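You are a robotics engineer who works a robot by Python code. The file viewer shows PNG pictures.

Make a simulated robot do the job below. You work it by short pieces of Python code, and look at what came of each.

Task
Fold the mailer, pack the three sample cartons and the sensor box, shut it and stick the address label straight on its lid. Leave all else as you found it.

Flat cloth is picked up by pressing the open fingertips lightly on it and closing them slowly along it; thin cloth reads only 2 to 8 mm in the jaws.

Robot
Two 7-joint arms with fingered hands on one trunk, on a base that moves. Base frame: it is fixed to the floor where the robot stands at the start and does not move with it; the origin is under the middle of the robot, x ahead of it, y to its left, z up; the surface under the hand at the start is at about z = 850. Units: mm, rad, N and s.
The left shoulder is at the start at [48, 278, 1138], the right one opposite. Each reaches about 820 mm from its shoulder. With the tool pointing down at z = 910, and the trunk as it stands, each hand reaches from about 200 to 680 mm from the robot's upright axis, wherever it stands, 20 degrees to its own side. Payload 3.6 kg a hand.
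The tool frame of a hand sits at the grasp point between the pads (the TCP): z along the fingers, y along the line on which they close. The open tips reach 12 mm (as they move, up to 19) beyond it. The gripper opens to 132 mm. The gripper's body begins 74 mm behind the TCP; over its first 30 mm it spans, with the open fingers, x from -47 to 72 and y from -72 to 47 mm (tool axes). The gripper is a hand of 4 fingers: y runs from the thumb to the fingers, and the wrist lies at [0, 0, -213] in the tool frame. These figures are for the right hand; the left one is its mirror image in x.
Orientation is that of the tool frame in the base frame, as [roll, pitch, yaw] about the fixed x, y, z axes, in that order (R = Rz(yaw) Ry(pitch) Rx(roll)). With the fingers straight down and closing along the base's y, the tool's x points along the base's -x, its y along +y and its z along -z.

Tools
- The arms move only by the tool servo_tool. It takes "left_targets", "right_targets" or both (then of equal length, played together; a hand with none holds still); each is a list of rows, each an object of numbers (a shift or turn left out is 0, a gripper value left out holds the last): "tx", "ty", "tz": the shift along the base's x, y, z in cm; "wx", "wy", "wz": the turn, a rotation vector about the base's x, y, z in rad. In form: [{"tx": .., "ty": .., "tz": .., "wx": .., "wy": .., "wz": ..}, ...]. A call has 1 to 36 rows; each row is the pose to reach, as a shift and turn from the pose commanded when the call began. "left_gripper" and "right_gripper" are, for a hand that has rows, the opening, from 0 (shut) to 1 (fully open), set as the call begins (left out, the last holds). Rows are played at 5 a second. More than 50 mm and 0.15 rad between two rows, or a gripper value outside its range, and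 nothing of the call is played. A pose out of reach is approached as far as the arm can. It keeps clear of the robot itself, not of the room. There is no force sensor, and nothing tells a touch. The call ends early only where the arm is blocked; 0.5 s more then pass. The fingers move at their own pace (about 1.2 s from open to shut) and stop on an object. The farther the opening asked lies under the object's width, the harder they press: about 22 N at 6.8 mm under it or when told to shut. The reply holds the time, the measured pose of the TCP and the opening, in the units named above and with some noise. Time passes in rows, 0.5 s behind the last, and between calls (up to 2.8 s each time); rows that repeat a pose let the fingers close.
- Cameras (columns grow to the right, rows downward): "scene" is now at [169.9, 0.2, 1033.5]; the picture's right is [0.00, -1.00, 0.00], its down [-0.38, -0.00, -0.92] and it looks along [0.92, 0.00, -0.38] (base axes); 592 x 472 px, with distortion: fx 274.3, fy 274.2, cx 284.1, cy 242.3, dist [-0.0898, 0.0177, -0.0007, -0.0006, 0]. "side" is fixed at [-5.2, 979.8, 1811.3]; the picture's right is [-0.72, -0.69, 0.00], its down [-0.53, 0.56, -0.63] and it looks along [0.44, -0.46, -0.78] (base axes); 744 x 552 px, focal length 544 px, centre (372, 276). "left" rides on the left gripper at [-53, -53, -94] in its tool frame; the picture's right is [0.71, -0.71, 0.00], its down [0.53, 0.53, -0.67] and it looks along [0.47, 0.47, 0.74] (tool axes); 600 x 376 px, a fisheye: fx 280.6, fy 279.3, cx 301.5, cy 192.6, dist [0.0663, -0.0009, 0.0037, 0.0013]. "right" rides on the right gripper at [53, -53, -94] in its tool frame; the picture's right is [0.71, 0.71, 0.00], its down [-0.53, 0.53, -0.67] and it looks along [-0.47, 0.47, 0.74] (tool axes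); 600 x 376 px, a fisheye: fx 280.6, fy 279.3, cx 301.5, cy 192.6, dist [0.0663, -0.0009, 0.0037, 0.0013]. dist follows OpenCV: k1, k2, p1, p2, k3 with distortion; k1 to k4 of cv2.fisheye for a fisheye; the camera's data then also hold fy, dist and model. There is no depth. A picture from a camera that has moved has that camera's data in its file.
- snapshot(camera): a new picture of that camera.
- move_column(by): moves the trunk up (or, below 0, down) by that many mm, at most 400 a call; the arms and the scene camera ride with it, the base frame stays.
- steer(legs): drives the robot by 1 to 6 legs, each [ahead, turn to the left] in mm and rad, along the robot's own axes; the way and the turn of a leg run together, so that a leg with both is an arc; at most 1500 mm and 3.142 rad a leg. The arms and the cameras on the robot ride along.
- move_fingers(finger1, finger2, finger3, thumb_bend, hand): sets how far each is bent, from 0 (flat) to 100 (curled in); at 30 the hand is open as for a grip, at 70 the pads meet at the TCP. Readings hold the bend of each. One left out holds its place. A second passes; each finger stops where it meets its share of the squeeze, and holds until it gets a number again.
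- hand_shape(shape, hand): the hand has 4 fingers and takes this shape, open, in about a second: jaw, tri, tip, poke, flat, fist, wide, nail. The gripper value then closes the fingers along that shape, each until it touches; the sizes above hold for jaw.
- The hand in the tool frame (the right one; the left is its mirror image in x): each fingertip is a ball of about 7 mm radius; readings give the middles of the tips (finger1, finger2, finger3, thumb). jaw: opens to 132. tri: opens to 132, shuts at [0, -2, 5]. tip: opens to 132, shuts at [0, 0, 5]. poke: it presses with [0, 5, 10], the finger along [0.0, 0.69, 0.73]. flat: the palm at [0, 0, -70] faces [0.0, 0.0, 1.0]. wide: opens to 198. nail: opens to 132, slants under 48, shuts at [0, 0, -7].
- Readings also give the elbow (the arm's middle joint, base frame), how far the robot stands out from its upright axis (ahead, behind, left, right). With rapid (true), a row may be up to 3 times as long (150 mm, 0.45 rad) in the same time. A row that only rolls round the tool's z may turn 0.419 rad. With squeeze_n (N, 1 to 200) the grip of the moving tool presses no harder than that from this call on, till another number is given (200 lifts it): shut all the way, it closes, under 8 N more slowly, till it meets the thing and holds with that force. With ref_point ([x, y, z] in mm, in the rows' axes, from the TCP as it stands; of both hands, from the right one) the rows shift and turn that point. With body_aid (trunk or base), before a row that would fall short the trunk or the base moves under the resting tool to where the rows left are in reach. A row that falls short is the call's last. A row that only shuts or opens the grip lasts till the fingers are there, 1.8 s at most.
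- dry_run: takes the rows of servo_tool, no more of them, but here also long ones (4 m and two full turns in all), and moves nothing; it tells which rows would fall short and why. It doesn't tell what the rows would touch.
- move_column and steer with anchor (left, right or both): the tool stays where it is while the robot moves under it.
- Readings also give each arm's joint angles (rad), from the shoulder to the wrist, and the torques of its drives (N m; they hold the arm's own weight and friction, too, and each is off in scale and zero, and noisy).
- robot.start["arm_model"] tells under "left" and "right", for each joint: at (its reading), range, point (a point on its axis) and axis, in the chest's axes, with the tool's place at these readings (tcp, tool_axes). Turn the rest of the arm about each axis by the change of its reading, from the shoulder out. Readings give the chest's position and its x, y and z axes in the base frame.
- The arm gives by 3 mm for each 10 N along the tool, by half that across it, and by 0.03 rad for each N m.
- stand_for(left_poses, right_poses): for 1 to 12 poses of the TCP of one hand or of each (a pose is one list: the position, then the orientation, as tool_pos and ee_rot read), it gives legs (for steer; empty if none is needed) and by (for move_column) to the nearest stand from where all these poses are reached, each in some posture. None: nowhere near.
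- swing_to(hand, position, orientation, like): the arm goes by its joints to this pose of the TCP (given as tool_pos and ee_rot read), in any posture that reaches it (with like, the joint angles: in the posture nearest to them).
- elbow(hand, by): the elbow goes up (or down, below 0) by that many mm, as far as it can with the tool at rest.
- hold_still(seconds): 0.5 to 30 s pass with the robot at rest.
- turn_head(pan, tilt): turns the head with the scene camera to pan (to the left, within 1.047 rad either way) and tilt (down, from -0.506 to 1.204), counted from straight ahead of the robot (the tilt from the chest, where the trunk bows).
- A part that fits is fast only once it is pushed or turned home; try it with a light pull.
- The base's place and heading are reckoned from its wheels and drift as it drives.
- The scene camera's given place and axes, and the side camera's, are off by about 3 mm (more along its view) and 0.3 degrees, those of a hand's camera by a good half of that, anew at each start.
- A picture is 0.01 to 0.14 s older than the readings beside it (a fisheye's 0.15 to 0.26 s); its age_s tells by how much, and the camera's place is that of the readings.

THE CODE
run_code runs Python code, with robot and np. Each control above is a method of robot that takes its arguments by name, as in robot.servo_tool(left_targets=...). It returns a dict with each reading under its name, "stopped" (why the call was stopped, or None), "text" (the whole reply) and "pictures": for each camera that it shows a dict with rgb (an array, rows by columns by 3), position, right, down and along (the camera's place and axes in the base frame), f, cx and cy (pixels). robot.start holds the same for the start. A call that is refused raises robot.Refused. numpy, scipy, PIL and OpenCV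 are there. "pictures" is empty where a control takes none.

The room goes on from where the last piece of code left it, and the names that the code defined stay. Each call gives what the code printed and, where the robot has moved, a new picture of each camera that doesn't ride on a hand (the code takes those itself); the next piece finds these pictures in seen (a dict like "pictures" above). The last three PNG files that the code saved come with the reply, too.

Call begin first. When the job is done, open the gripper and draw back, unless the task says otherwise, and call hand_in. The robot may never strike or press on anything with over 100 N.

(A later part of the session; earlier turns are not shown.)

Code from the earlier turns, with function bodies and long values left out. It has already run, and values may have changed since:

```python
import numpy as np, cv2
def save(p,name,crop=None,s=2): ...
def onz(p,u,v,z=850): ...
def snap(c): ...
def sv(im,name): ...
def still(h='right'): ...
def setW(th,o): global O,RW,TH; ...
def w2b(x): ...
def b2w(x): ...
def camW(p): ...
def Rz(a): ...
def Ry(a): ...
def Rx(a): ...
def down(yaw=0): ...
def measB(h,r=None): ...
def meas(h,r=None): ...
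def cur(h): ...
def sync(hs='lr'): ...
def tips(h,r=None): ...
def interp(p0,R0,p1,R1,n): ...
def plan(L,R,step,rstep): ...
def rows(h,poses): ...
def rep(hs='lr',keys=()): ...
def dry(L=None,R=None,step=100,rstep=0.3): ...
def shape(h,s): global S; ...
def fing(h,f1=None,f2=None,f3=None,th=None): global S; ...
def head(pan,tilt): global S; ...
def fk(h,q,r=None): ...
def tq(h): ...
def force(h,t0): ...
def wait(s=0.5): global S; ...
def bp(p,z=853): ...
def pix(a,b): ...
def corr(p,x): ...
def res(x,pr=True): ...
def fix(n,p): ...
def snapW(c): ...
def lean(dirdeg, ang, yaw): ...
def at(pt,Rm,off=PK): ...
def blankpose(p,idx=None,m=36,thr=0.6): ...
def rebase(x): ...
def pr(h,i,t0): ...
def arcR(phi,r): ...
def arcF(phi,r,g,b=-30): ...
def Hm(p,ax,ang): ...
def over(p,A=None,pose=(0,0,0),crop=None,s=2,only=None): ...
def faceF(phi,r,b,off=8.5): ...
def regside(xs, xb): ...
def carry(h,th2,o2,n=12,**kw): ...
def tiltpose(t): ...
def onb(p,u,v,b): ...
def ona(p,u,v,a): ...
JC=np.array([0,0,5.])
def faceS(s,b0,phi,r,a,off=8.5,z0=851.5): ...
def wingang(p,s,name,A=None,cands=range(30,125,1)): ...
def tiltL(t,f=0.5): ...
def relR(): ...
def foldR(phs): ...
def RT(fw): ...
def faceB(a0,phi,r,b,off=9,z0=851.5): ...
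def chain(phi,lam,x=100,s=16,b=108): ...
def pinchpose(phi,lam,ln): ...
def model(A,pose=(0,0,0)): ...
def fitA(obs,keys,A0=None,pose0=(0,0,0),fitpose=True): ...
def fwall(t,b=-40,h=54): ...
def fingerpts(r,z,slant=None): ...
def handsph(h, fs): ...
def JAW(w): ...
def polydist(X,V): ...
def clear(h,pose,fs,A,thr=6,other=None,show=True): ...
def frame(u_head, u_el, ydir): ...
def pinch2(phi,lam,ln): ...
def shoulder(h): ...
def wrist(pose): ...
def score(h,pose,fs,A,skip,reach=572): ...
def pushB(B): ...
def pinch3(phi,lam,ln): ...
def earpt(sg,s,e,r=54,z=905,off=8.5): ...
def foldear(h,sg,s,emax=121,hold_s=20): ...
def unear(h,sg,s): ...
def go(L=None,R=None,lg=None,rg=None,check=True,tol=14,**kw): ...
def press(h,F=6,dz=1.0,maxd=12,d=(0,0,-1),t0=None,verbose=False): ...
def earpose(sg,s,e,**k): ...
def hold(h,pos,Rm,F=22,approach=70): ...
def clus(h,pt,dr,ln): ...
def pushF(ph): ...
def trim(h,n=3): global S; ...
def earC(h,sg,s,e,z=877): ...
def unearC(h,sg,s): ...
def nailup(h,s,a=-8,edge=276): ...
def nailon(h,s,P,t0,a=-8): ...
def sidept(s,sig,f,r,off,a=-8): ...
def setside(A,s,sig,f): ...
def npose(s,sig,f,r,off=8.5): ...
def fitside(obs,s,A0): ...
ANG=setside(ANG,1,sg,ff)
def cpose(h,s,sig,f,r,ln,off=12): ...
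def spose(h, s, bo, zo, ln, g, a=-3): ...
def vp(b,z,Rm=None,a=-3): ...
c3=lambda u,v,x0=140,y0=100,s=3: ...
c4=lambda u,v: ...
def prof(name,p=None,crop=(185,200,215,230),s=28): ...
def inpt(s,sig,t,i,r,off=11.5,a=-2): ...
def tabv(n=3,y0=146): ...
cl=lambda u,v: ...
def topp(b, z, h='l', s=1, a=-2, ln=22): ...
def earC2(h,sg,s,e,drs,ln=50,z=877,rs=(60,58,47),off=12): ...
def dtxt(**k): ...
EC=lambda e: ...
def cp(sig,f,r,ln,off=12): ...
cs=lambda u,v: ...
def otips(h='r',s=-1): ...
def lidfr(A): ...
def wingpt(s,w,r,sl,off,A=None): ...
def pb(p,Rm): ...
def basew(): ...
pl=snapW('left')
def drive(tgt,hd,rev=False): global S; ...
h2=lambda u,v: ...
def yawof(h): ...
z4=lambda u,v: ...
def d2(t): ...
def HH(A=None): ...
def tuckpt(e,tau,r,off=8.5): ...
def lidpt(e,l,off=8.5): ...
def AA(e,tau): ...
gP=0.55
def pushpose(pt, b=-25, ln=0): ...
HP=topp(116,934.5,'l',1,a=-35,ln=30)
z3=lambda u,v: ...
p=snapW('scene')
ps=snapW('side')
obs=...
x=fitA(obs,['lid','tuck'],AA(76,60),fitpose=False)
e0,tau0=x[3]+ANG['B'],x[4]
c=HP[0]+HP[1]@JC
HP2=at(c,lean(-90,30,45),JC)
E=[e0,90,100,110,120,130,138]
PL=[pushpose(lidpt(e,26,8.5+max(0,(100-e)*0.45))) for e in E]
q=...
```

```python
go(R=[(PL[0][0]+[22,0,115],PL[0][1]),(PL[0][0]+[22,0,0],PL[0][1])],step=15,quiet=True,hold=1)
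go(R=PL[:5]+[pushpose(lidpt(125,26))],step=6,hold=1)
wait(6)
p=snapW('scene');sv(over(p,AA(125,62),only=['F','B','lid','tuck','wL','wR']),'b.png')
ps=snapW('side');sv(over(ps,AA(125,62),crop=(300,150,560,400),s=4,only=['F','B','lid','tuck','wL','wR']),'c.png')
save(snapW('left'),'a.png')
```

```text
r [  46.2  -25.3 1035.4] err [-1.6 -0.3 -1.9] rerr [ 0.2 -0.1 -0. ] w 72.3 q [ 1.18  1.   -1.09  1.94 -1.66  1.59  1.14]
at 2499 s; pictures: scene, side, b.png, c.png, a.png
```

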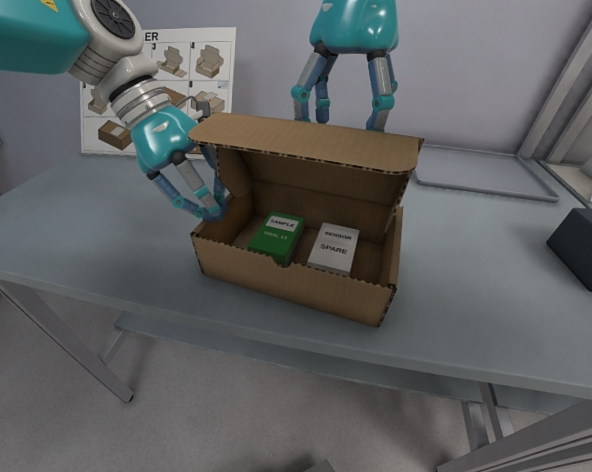

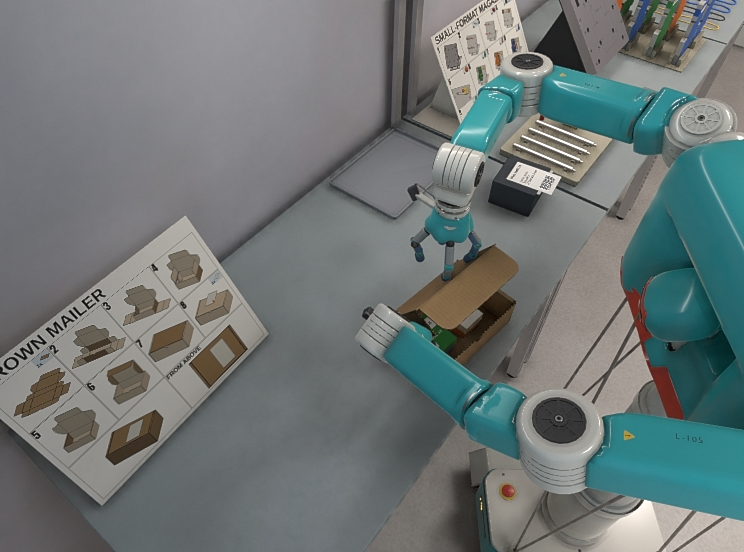

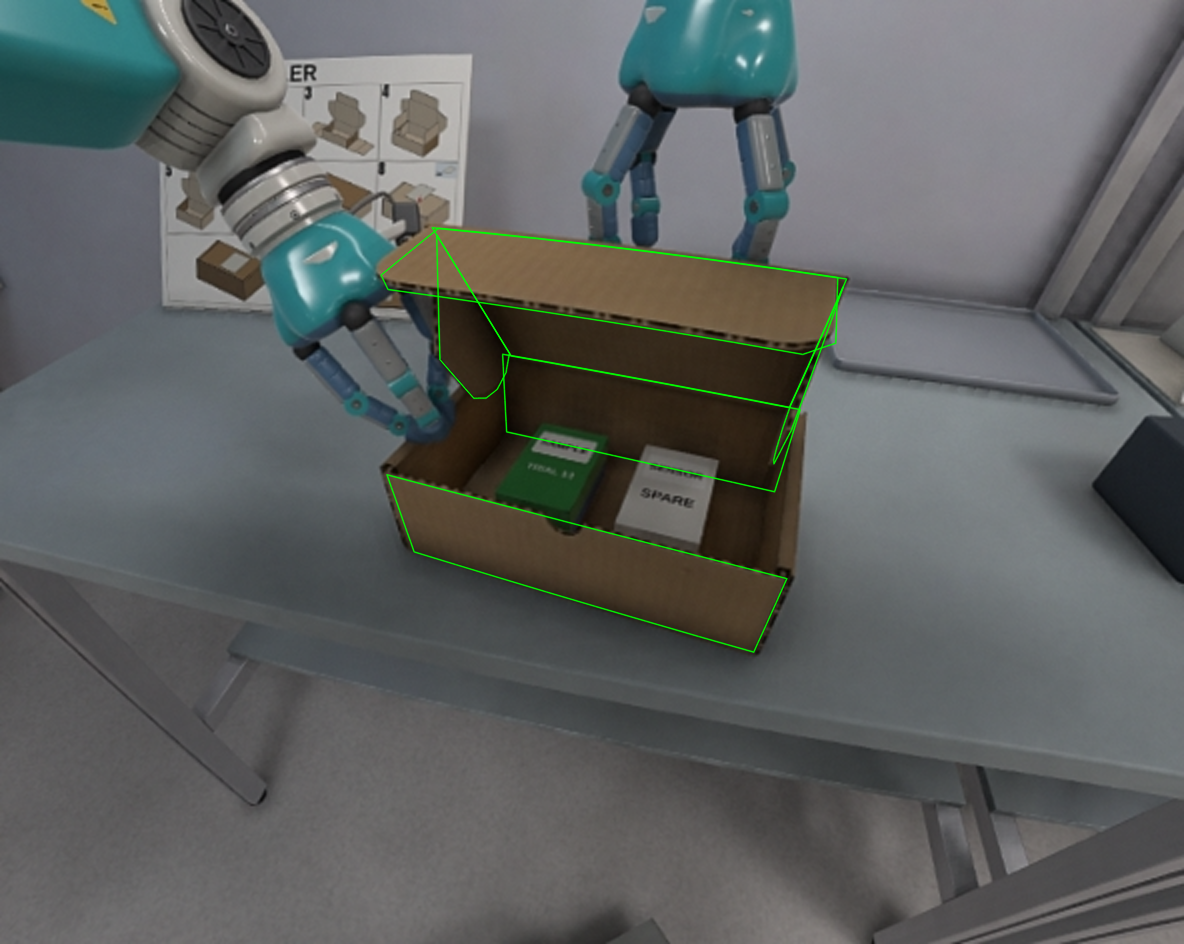

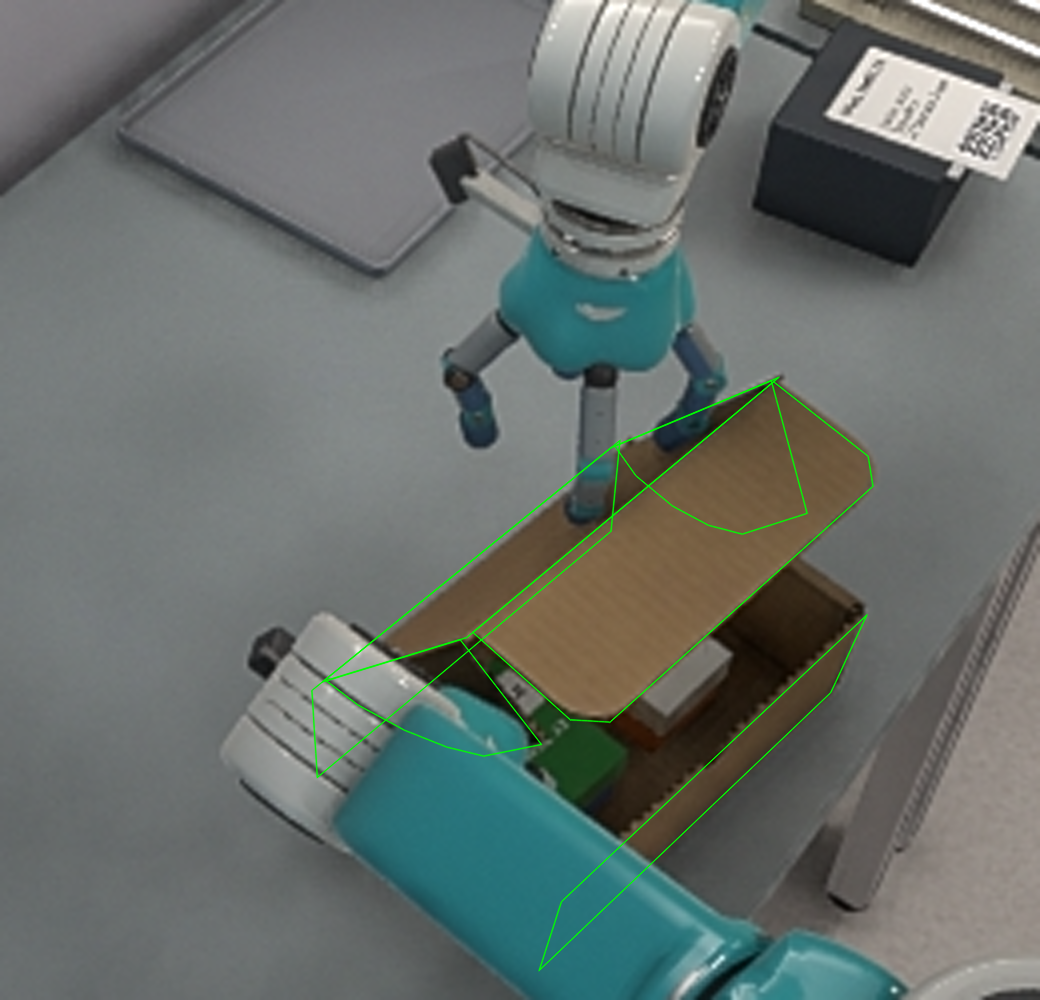

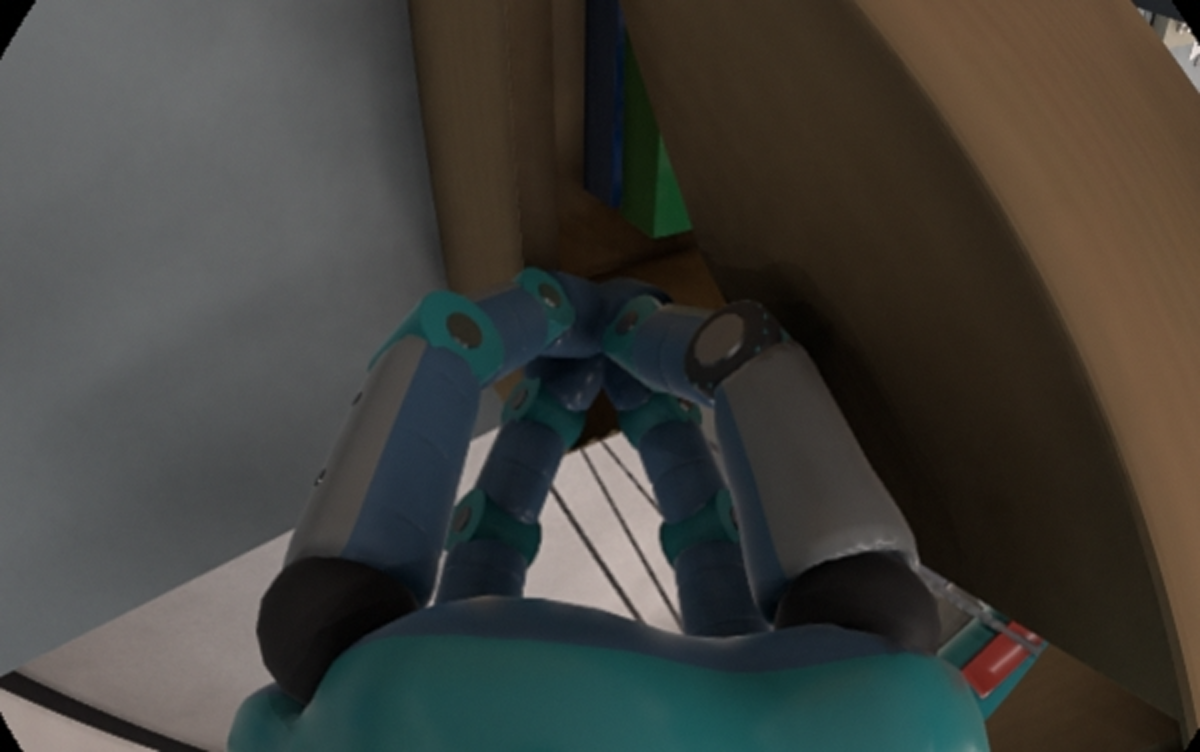

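```python
wait(6)
q=cur('l');go(L=[(q[0]+[0,2,9],q[1]),(q[0]+[0,25,22],q[1]),(q[0]+[-30,70,50],q[1])],step=8,quiet=True)
for e in (131,137,142):
    go(R=pushpose(lidpt(e,26)),step=3,hold=1,quiet=True);wait(5)
wait(12)
p=snapW('scene');sv(over(p,AA(142,62),only=['F','B','lid','tuck','wL','wR']),'a.png')
go(R=[pushpose(lidpt(e,26)) for e in (135,128,120)]+[pushpose([80,0,1045],b=0)],step=8,hold=1,quiet=True)
p=snapW('scene');sv(over(p,AA(130,62),crop=(150,80,450,340),s=4,only=['F','B','lid','tuck','wL','wR']),'b.png')
ps=snapW('side');sv(over(ps,AA(130,62),crop=(340,200,560,410),s=5,only=['F','B','lid','tuck','wL','wR']),'c.png')
```

```text
at 2543 s; pictures: scene, side, a.png, b.png, c.png
```

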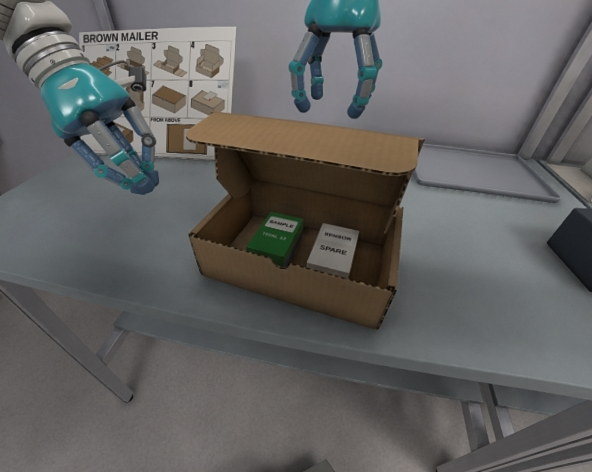

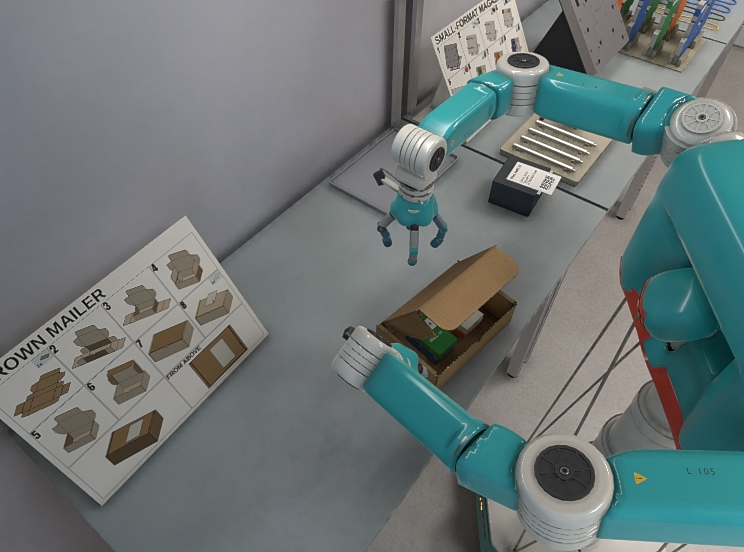

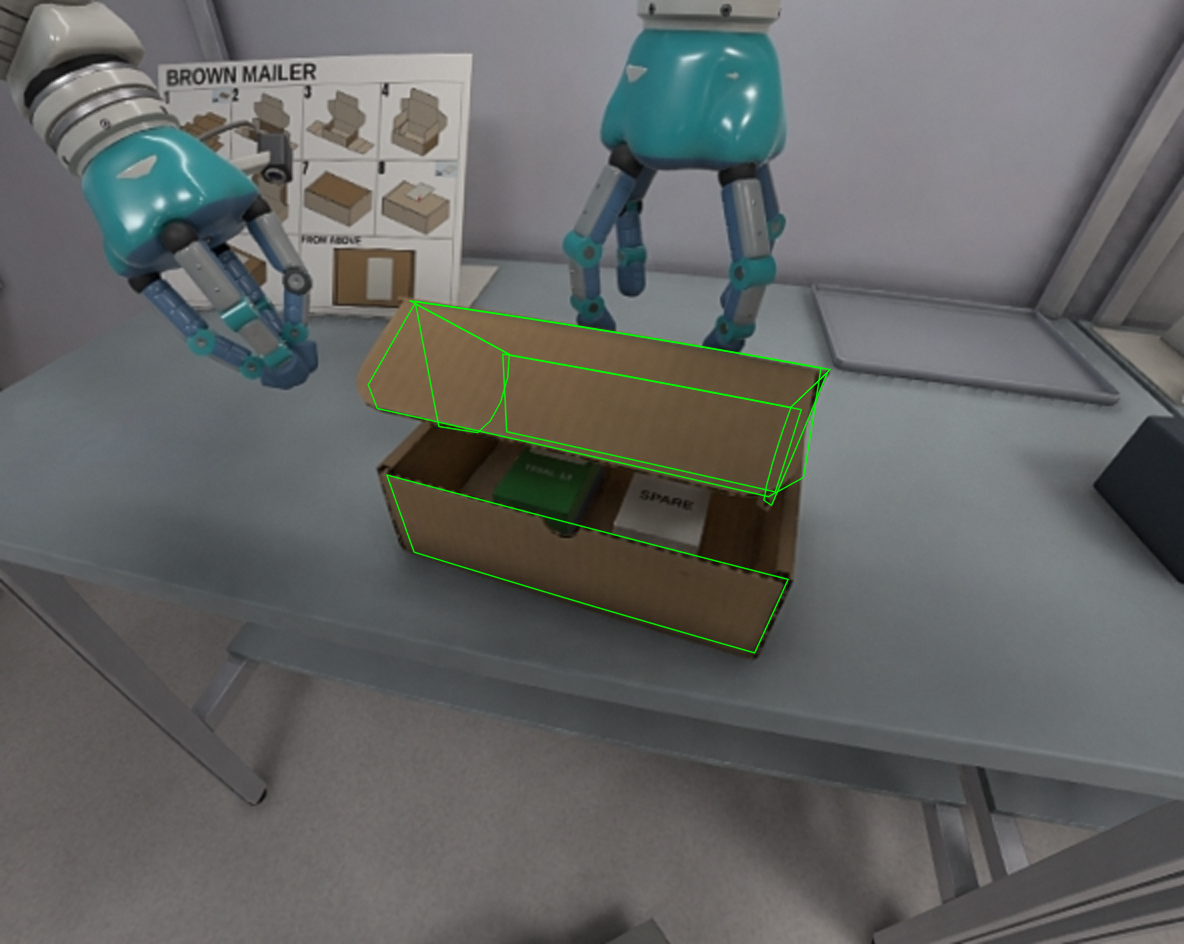

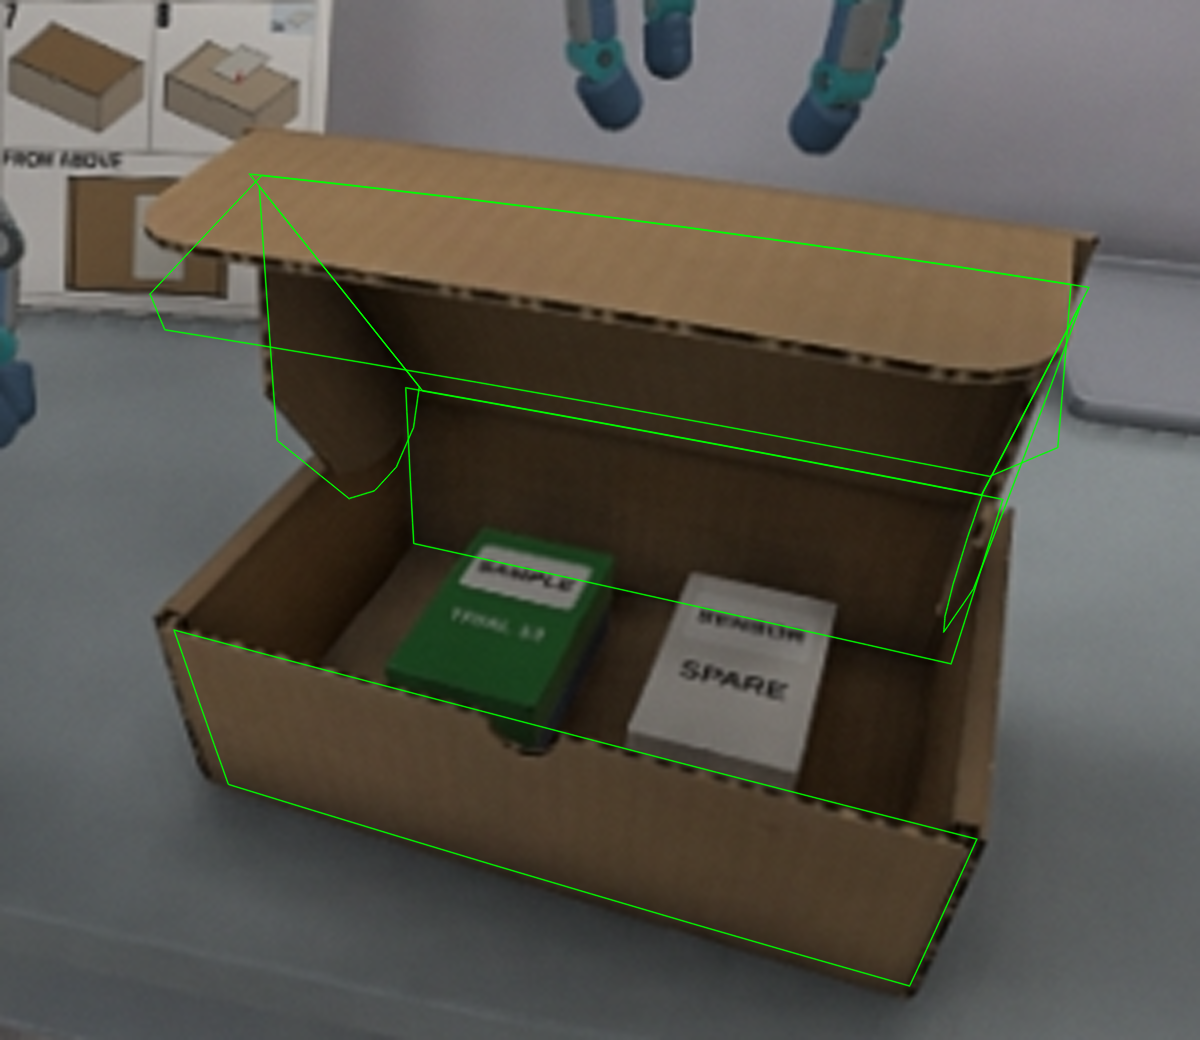

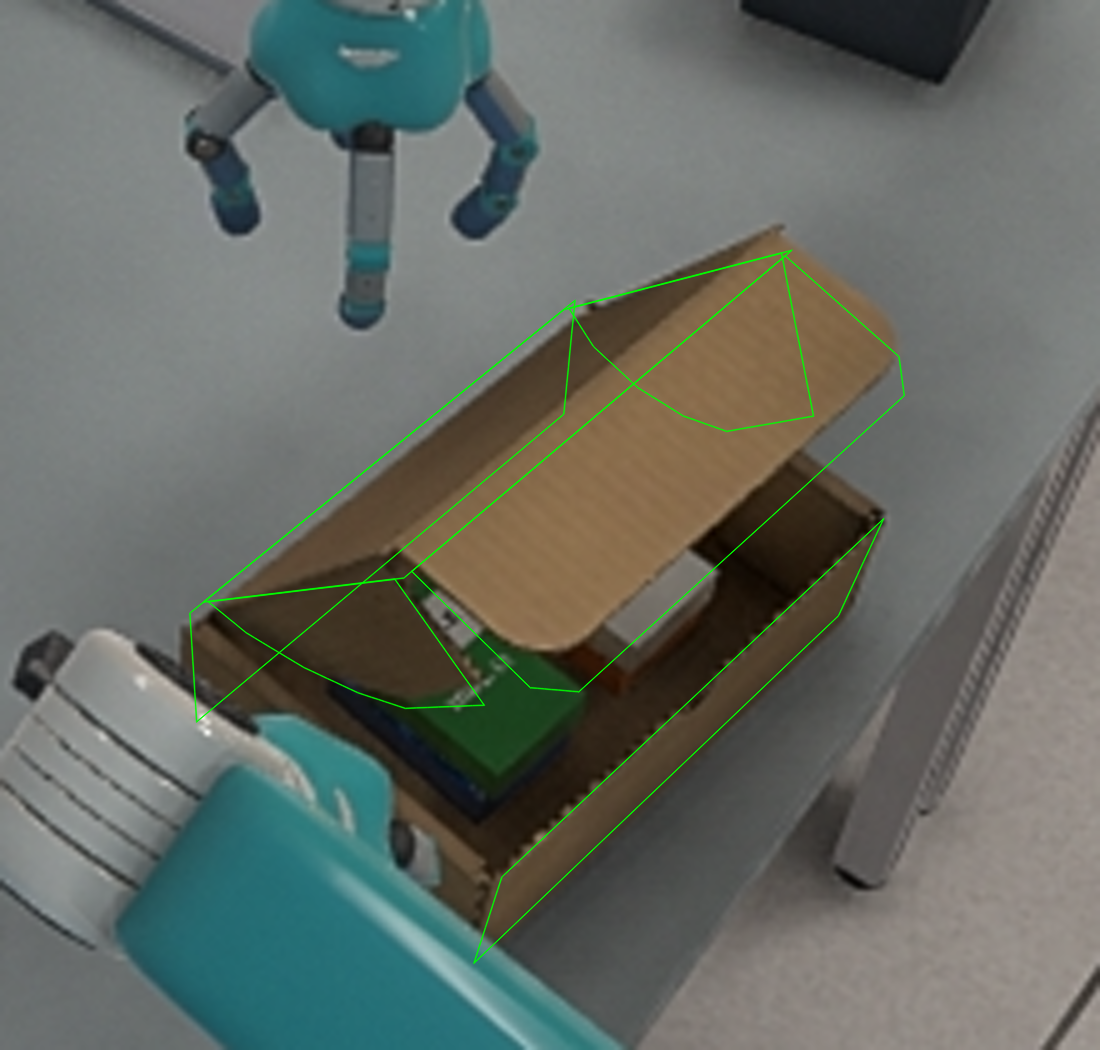

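```python
z5=lambda u,v:c3(u,v,340,200,5);z4=lambda u,v:c3(u,v,150,80,4)
obs=[(p,'F',1,z4(165,626)),(p,'F',2,z4(971,843)),(p,'F',3,z4(903,992)),(p,'F',0,z4(213,780)),(p,'lid',1,z4(250,131)),(p,'lid',2,z4(1097,239)),(p,'wL',5,z4(269,396)),
     (ps,'lid',1,z5(388,550)),(ps,'lid',2,z5(783,229)),(ps,'F',2,z5(881,517)),(ps,'F',1,z5(492,880))]
x=fitA(obs,['lid'],AA(123,61));rebase(x[:3]);e0=x[3]+ANG['B'];print(e0)
gP=0.75;hwP=0.707*(7+66*gP)
BS=pushpose([89.0,0,917],b=0,ln=10)
clear('r',BS,JAW(gP),AA(e0,61),8)
go(R=(BS[0]+[15,0,90],BS[1]),rg=gP,step=20,hold=1,quiet=True)
go(R=(BS[0]+[12,0,0],BS[1]),step=12,hold=3);trim('r')
go(R=BS,step=3,hold=3);print(tips('r'))
p=snapW('scene');sv(over(p,AA(e0,61),crop=(150,80,450,340),s=4,only=['F','B','lid','tuck','wL','wR']),'b.png')
ps=snapW('side');sv(over(ps,AA(e0,61),crop=(340,200,560,410),s=5,only=['F','B','lid','tuck','wL','wR']),'c.png')
save(snapW('right'),'a.png')
```

```text
fit [-1.66  1.49 -0.45 38.65] res [ 0.3  0.9 -1.   0.3 -0.5 -0.3  2.2  1.   2.1  0.6 -1.5  0.1  0.9  0.6 -1.3  0.  -1.5 -0.5  0.8  1.6  1.4  0.3]
124.95198726506996
    {'f2tip/B': -1.7, 'f3tip/B': -1.7, 'f2tip/lid': -1.7, 'f3tip/lid': -1.7, 'f3/lid': 1.9, 'f2/lid': 1.9, 'f3/B': 2.0, 'f2/B': 2.0}
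  r [138.9  -0.8 914.3] err [-2.3 -0.8 -0.7] rerr [-0.2 -0.1  0.2] w 98.2 q [ 1.04  0.82 -1.13  1.28 -1.64  1.42  0.61]
trim r [-2.23 -0.81 -0.62]
  r [129.4  -1.5 914.6] err [ 0.2 -1.5 -0.4] rerr [-0.2 -0.1  0.2] w 98.2 q [ 1.04  0.82 -1.14  1.32 -1.65  1.42  0.65]
[[166.76 -40.7  903.02]
 [ 89.21 -41.02 916.81]
 [ 89.26  37.75 916.5 ]
 [167.02  38.71 903.48]]
at 2549 s; pictures: scene, side, b.png, c.png, a.png
```

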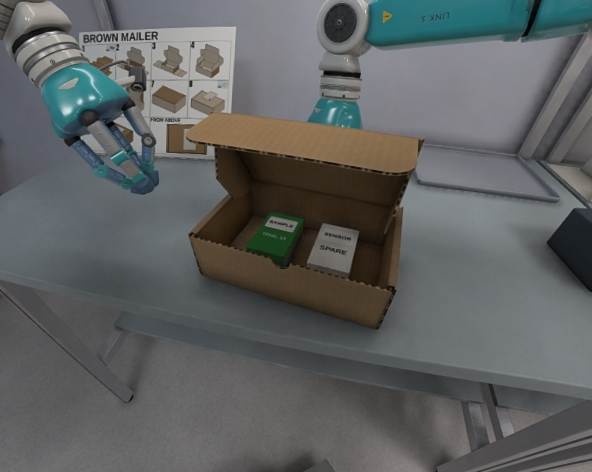

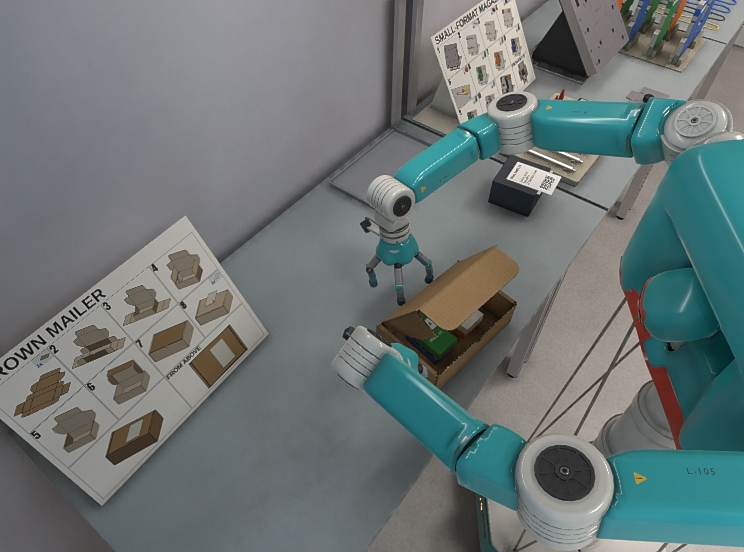

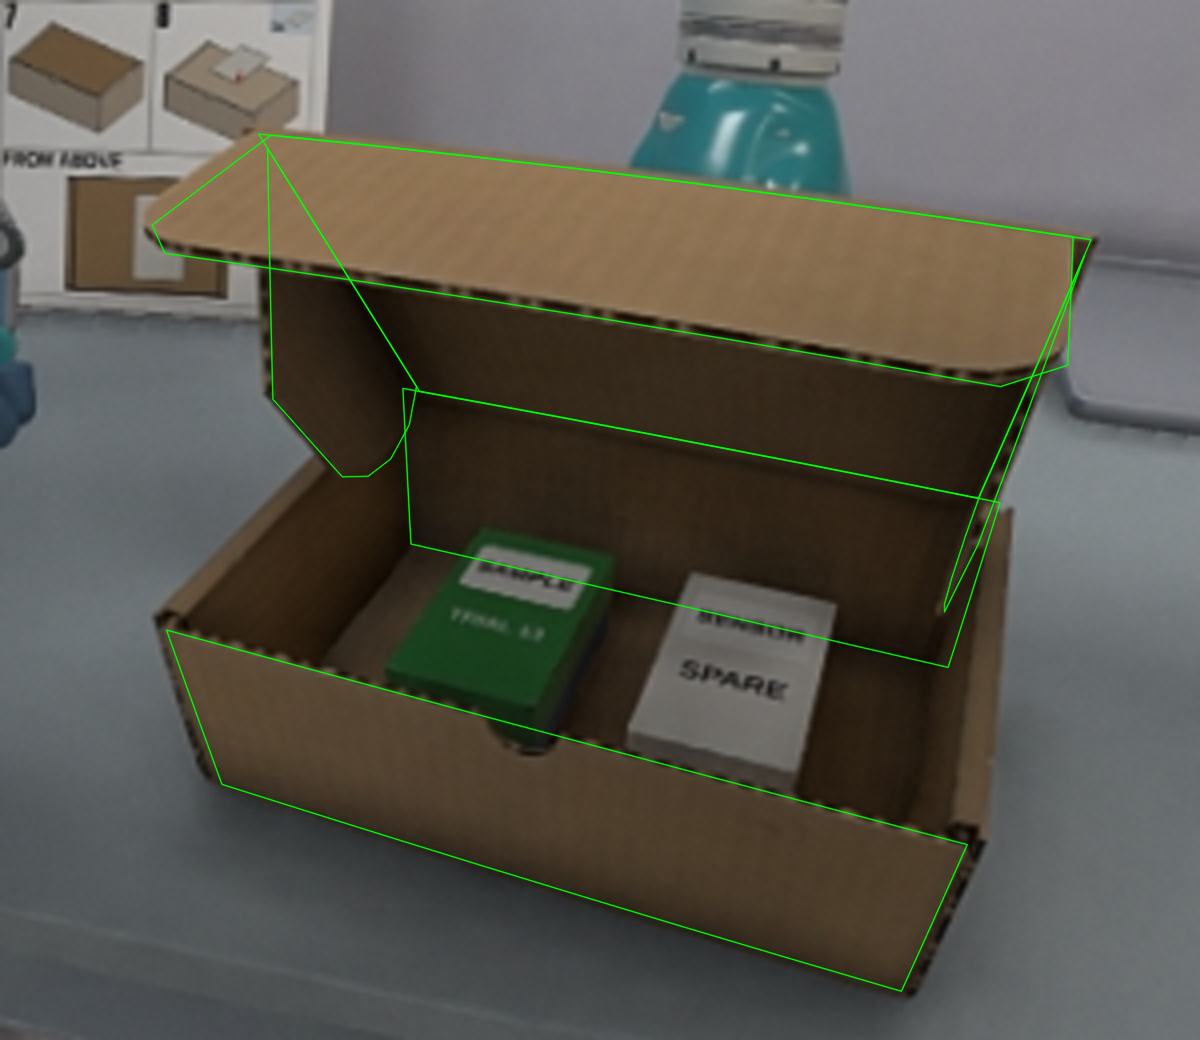

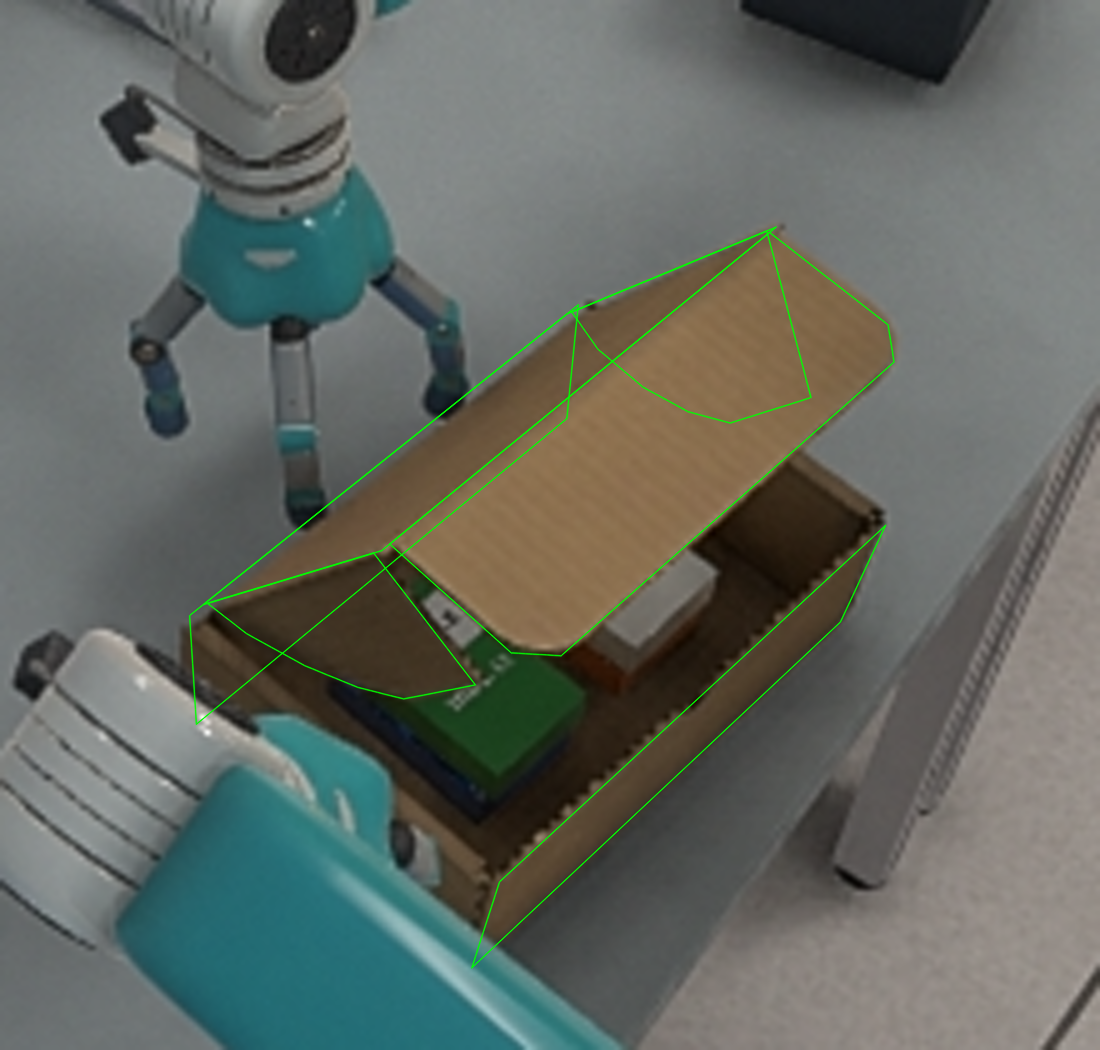

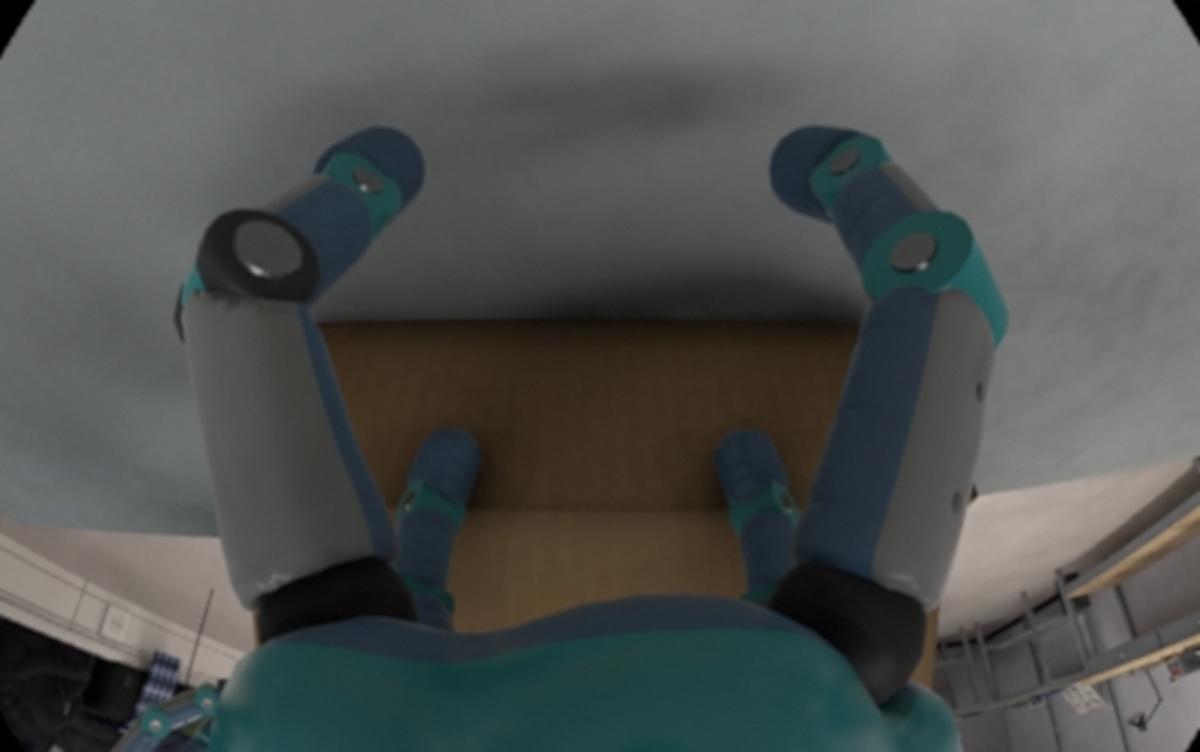

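```python
pr_=snapW('right')
g=pr_['rgb'].astype(float).sum(2)
for u in (260,300,340):
    col=g[:,u-4:u+5].mean(1);d=np.diff(col)
    v1=245+np.argmax(d[245:265])+0.5
    rb=(pr_['rgb'][:,u-4:u+5,0].astype(float)-pr_['rgb'][:,u-4:u+5,2]).mean(1);v0=150+np.argmax(np.diff(rb)[150:175])+0.5
    print(u,v0,v1,onz(pr_,u,v0,850.5),onz(pr_,u,v1,926.5))
gS=0.55;hwS=0.707*(7+66*gS)
def tpose(Pf,ln,yaw=-45,b=0):
    Rm=lean(0,ln,yaw);l=np.radians(ln);c=np.array(Pf)+[hwS*np.cos(l),b,hwS*np.sin(l)];return at(c,Rm,JC)
def topball(Pf,ln): l=np.radians(ln);return np.array(Pf)+2*hwS*np.array([np.cos(l),0,np.sin(l)])
st=[(125,61,40,8),(131,64,40,10),(137,67,40,13),(140,72,40,16),(141,84,40,20),(142,96,39,24),(144,105,39,27),(150,106,38,29),(155,105.5,38,30.5),(160,105,38,32)]
for e,t,r,ln in st:
    Pf=tuckpt(e,t,r);Pt=topball(Pf,ln);K=HH()+150*d2(e);q=tpose(Pf,ln)
    print(e,t,Pf,'tip',K+69*d2(e+t),'topgap',round((Pt-K)@d2(e-90)-8.5,1),'l',round(-(Pt-K)@d2(e),1),end='');clear('l',q,JAW(gS),AA(e,t),5,other=('r',cur('r'),JAW(gP)))
TP=[tpose(tuckpt(e,t,r),ln) for e,t,r,ln in st]
print(dtxt(L=[([-60,160,1100],TP[0][1]),(TP[0][0]+[0,0,40],TP[0][1])]+TP))
```

```text
260 159.5 255.5 [ 76.03  30.61 850.5 ] [ 74.54  24.34 926.5 ]
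300 159.5 255.5 [ 75.95   1.24 850.5 ] [ 75.02   1.32 926.5 ]
340 159.5 255.5 [ 76.25 -28.14 850.5 ] [ 74.58 -21.74 926.5 ]
125 61 [ -45.4     0.   1052.99] tip [ -73.35    0.   1041.51] topgap 15.2 l 1.0    {'thtip/tuck': -0.0, 'f3tip/tuck': -0.0}
131 64 [ -57.94    0.   1036.91] tip [ -83.75    0.   1021.19] topgap 11.8 l 6.4    {'thtip/tuck': 0.0, 'f3tip/tuck': 0.0}
137 67 [ -68.39    0.   1019.64] tip [ -91.43    0.   1000.08] topgap 8.8 l 10.8    {'thtip/tuck': 0.0, 'f3tip/tuck': 0.0}
140 72 [ -72.03    0.   1008.27] tip [-92.11   0.   985.7 ] topgap 6.8 l 13.8    {'thtip/tuck': 0.0, 'f3tip/tuck': 0.0}
141 84 [-69.56   0.   997.97] tip [-84.05   0.   971.45] topgap 5.1 l 18.9    {'thtip/tuck': 0.0, 'f3tip/tuck': 0.0}
142 96 [-64.77   0.   989.62] tip [-73.46   0.   959.68] topgap 5.9 l 24.4    {'thtip/tuck': 0.0, 'f3tip/tuck': 0.0}
144 105 [-61.96   0.   980.65] tip [-64.77   0.   949.6 ] topgap 6.2 l 29.7    {'thtip/tuck': 0.0, 'f3tip/tuck': 0.0}
150 106 [-66.04   0.   966.03] tip [-65.29   0.   933.89] topgap 5.1 l 33.8    {'thtip/tuck': 0.0, 'f3tip/tuck': 0.0}
155 105.5 [-69.29   0.   953.16] tip [-66.03   0.   921.18] topgap 3.1 l 36.6    {'thtip/tuck': 0.0, 'f3tip/tuck': 0.0, 'f2tip/lid': 3.1, 'f1tip/lid': 3.1}
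160 105 [-71.43   0.   940.03] tip [-65.66   0.   908.41] topgap 0.8 l 39.3    {'thtip/tuck': 0.0, 'f3tip/tuck': 0.0, 'f2tip/lid': 0.8, 'f1tip/lid': 0.8}
left hand would fall short: row 8 (row 8: the arm would meet the robot's body; short by 5.0 mm and 0.0 rad; another posture of the arm reaches the las
at 2549 s; pictures: scene, side
```

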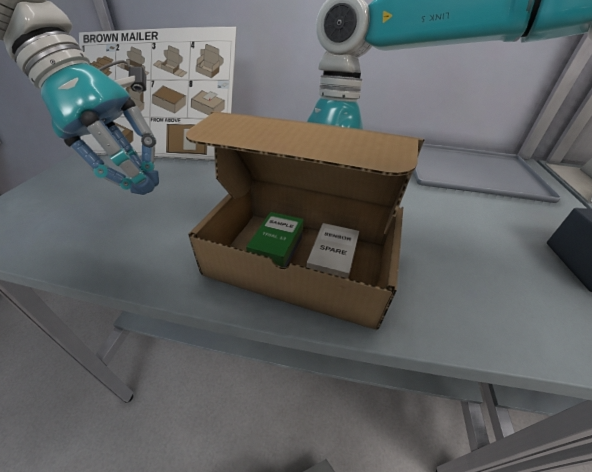

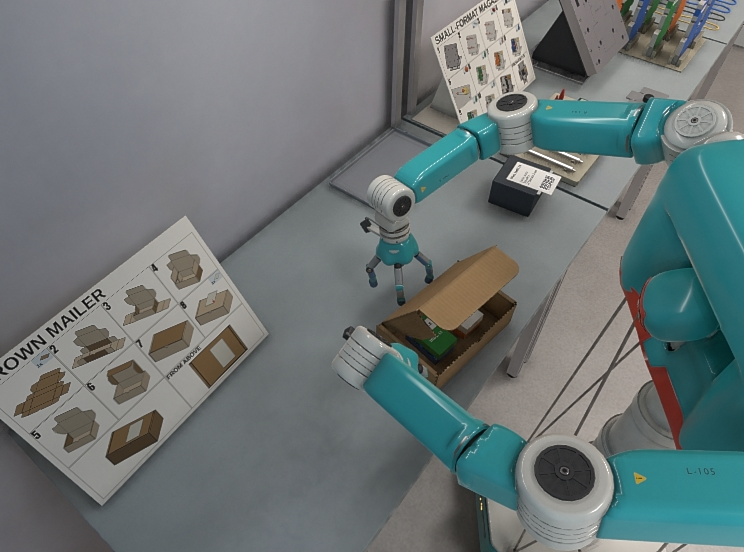

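```python
def shift(im0,im1,crop):
    a=cv2.cvtColor(im0[crop[1]:crop[3],crop[0]:crop[2]],cv2.COLOR_RGB2GRAY).astype(np.float32);b=cv2.cvtColor(im1[crop[1]:crop[3],crop[0]:crop[2]],cv2.COLOR_RGB2GRAY).astype(np.float32)
    Wm=np.eye(2,3,dtype=np.float32)
    try: cc,Wm=cv2.findTransformECC(a,b,Wm,cv2.MOTION_TRANSLATION,(3,60,1e-5),None,3)
    except Exception: return np.array([np.nan,np.nan])
    return Wm[:,2]
s0=snap('side')['rgb']
for a in (87.5,86,84.5,83,81.5):
    go(R=pushpose([a,0,917],b=0,ln=10),hold=2,quiet=True)
    s1=snap('side')['rgb'];T=tips('r')
    sh=[shift(s0,s1,c) for c in ((485,240,525,280),(500,290,525,325),(445,350,480,385))]
    print(a,T[1:3,0],np.round(sh,2).tolist())
    if np.abs(sh[0]).max()>0.4: break
for yaw in (-45,45,135):
  for b in (0,20,35):
    TP=[tpose(tuckpt(e,t,r),ln,yaw,b) for e,t,r,ln in st]
    print(yaw,b,dtxt(L=[([-40,170,1100],TP[0][1]),(TP[0][0]+[0,0,30],TP[0][1])]+TP))
```

```text
87.5 [88.19 88.24] [[0.009999999776482582, -0.03999999910593033], [-0.019999999552965164, 0.05999999865889549], [-0.0, 0.03999999910593033]]
86 [87.05 87.1 ] [[0.009999999776482582, -0.05000000074505806], [-0.05000000074505806, 0.03999999910593033], [-0.009999999776482582, 0.05000000074505806]]
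84.5 [85.29 85.34] [[0.03999999910593033, -0.12999999523162842], [-0.029999999329447746, -0.019999999552965164], [-0.029999999329447746, 0.019999999552965164]]
83 [83.95 84.  ] [[0.07000000029802322, -0.10000000149011612], [-0.03999999910593033, 0.0], [-0.009999999776482582, -0.019999999552965164]]
81.5 [82.71 82.92] [[0.11999999731779099, -0.17000000178813934], [0.09000000357627869, 0.10999999940395355], [0.14000000059604645, 0.41999998688697815]]
-45 0 every row is in reach
-45 20 every row is in reach
-45 35 every row is in reach
45 0 left hand would fall short: row 4, 5 (row 4: the arm would meet the robot's body; short by 15.0 mm and 0.0 rad; another posture of the arm reaches the
45 20 every row is in reach
45 35 every row is in reach
135 0 left hand would fall short: row 8 (row 8: the arm would meet the robot's body; short by 10.0 mm and 0.0 rad; another posture of the arm reaches the la
135 20 every row is in reach
135 35 every row is in reach
at 2553 s; pictures: scene, side
```

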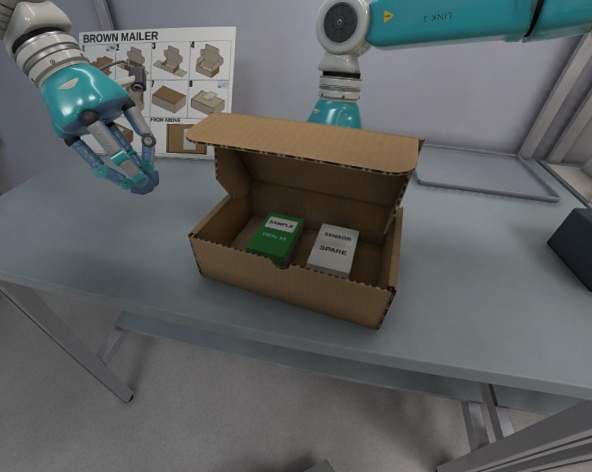

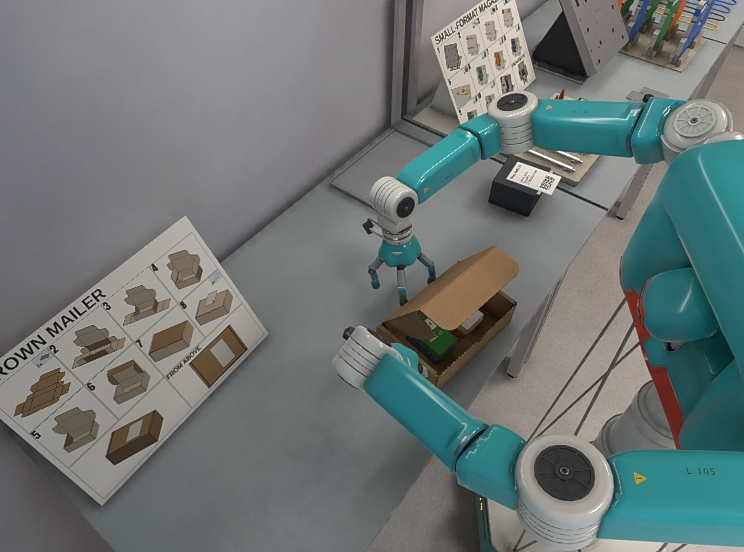

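```python
Rv_=lean(-90,40,135)
print(dtxt(L=[([-40,230,1010],lean(-90,30,45)),([-10,215,1000],Rv_)]))
go(L=[([-40,230,1010],lean(-90,30,45)),([-10,215,1000],Rv_)],lg=0.9,step=25,rstep=0.14,hold=4)
pl=snapW('left');save(pl,'a.png');sv(over(pl,AA(e0,61),only=['F','B','lid','tuck','wL','sL']),'b.png')
```

```text
left hand would fall short: row 1, 2, 3, 4, 5, 6, 7 (row 1: the arm is stretched; short by 7.0 mm and 0.0 rad; no clear posture reaches the last pose 
Traceback (most recent call last):
  File "code218", line 3, in <module>
    go(L=[([-40,230,1010],lean(-90,30,45)),([-10,215,1000],Rv_)],lg=0.9,step=25,rstep=0.14,hold=4)
    ~~^^^^^^^^^^^^^^^^^^^^^^^^^^^^^^^^^^^^^^^^^^^^^^^^^^^^^^^^^^^^^^^^^^^^^^^^^^^^^^^^^^^^^^^^^^^^
  File "code76", line 8, in go
    if 'fall short' in t: raise RuntimeError(t)
                          ^^^^^^^^^^^^^^^^^^^^^
RuntimeError: left hand would fall short: row 1, 2, 3, 4, 5, 6, 7, 8, 9 (row 1: the arm is stretched; short by 7.0 mm and 0.0 rad; no clear posture reaches the last pose from here; it does with the base 100.0 mm ahead and 0.0 to the left; it does with the tool turned by [0.367, -0.297, 0.244] rad about the base axes; with body_aid the robot looks for a place from which the rows are in reach)
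left fingertips at the last pose, as now bent (base frame): [[304.0, 646.0, 995.0], [304.0, 639.0, 998.0], [312.0, 637.0, 998.0], [311.0, 643.0, 994.0]]
at 2553 s; pictures: scene, side
```

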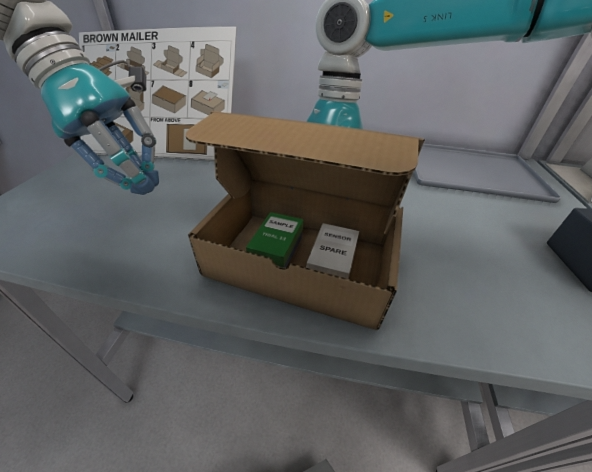

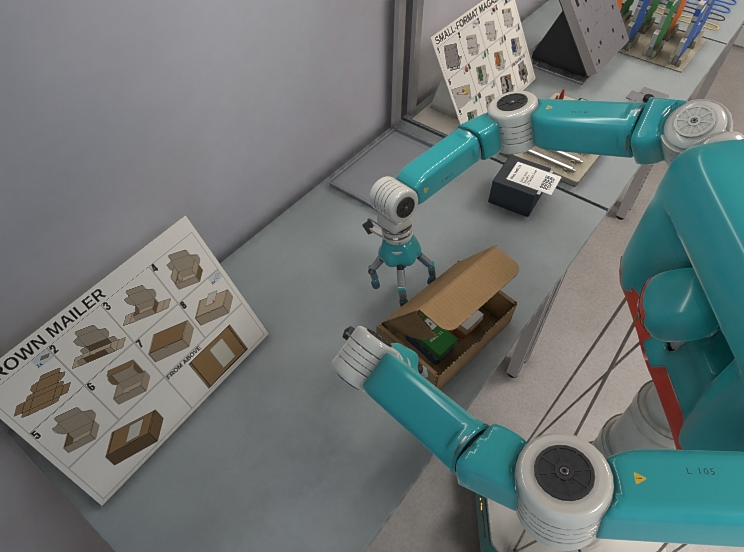

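```python
w=[([-70,210,1000],lean(-90,15,45)),([-45,200,975],lean(-90,12,135))]
print(dtxt(L=w));clear('l',(np.array(w[1][0],float),w[1][1]),JAW(0.9),AA(e0,61),15)
go(L=w,step=25,rstep=0.14,hold=1,quiet=True);go(L=(None,None),lg=0.9,hold=7)
pl=snapW('left');save(pl,'a.png');sv(over(pl,AA(e0,61),only=['F','B','lid','tuck','wL','sL']),'b.png')
```

```text
every row is in reach
    {}
  l [-45.8 198.5 975.3] err [-0.8 -1.5  0.3] rerr [0.  0.2 0. ] w 118.4 q [ 1.56  0.23 -1.62  0.86 -1.15  1.27  0.84]
at 2559 s; pictures: scene, side, a.png, b.png
```

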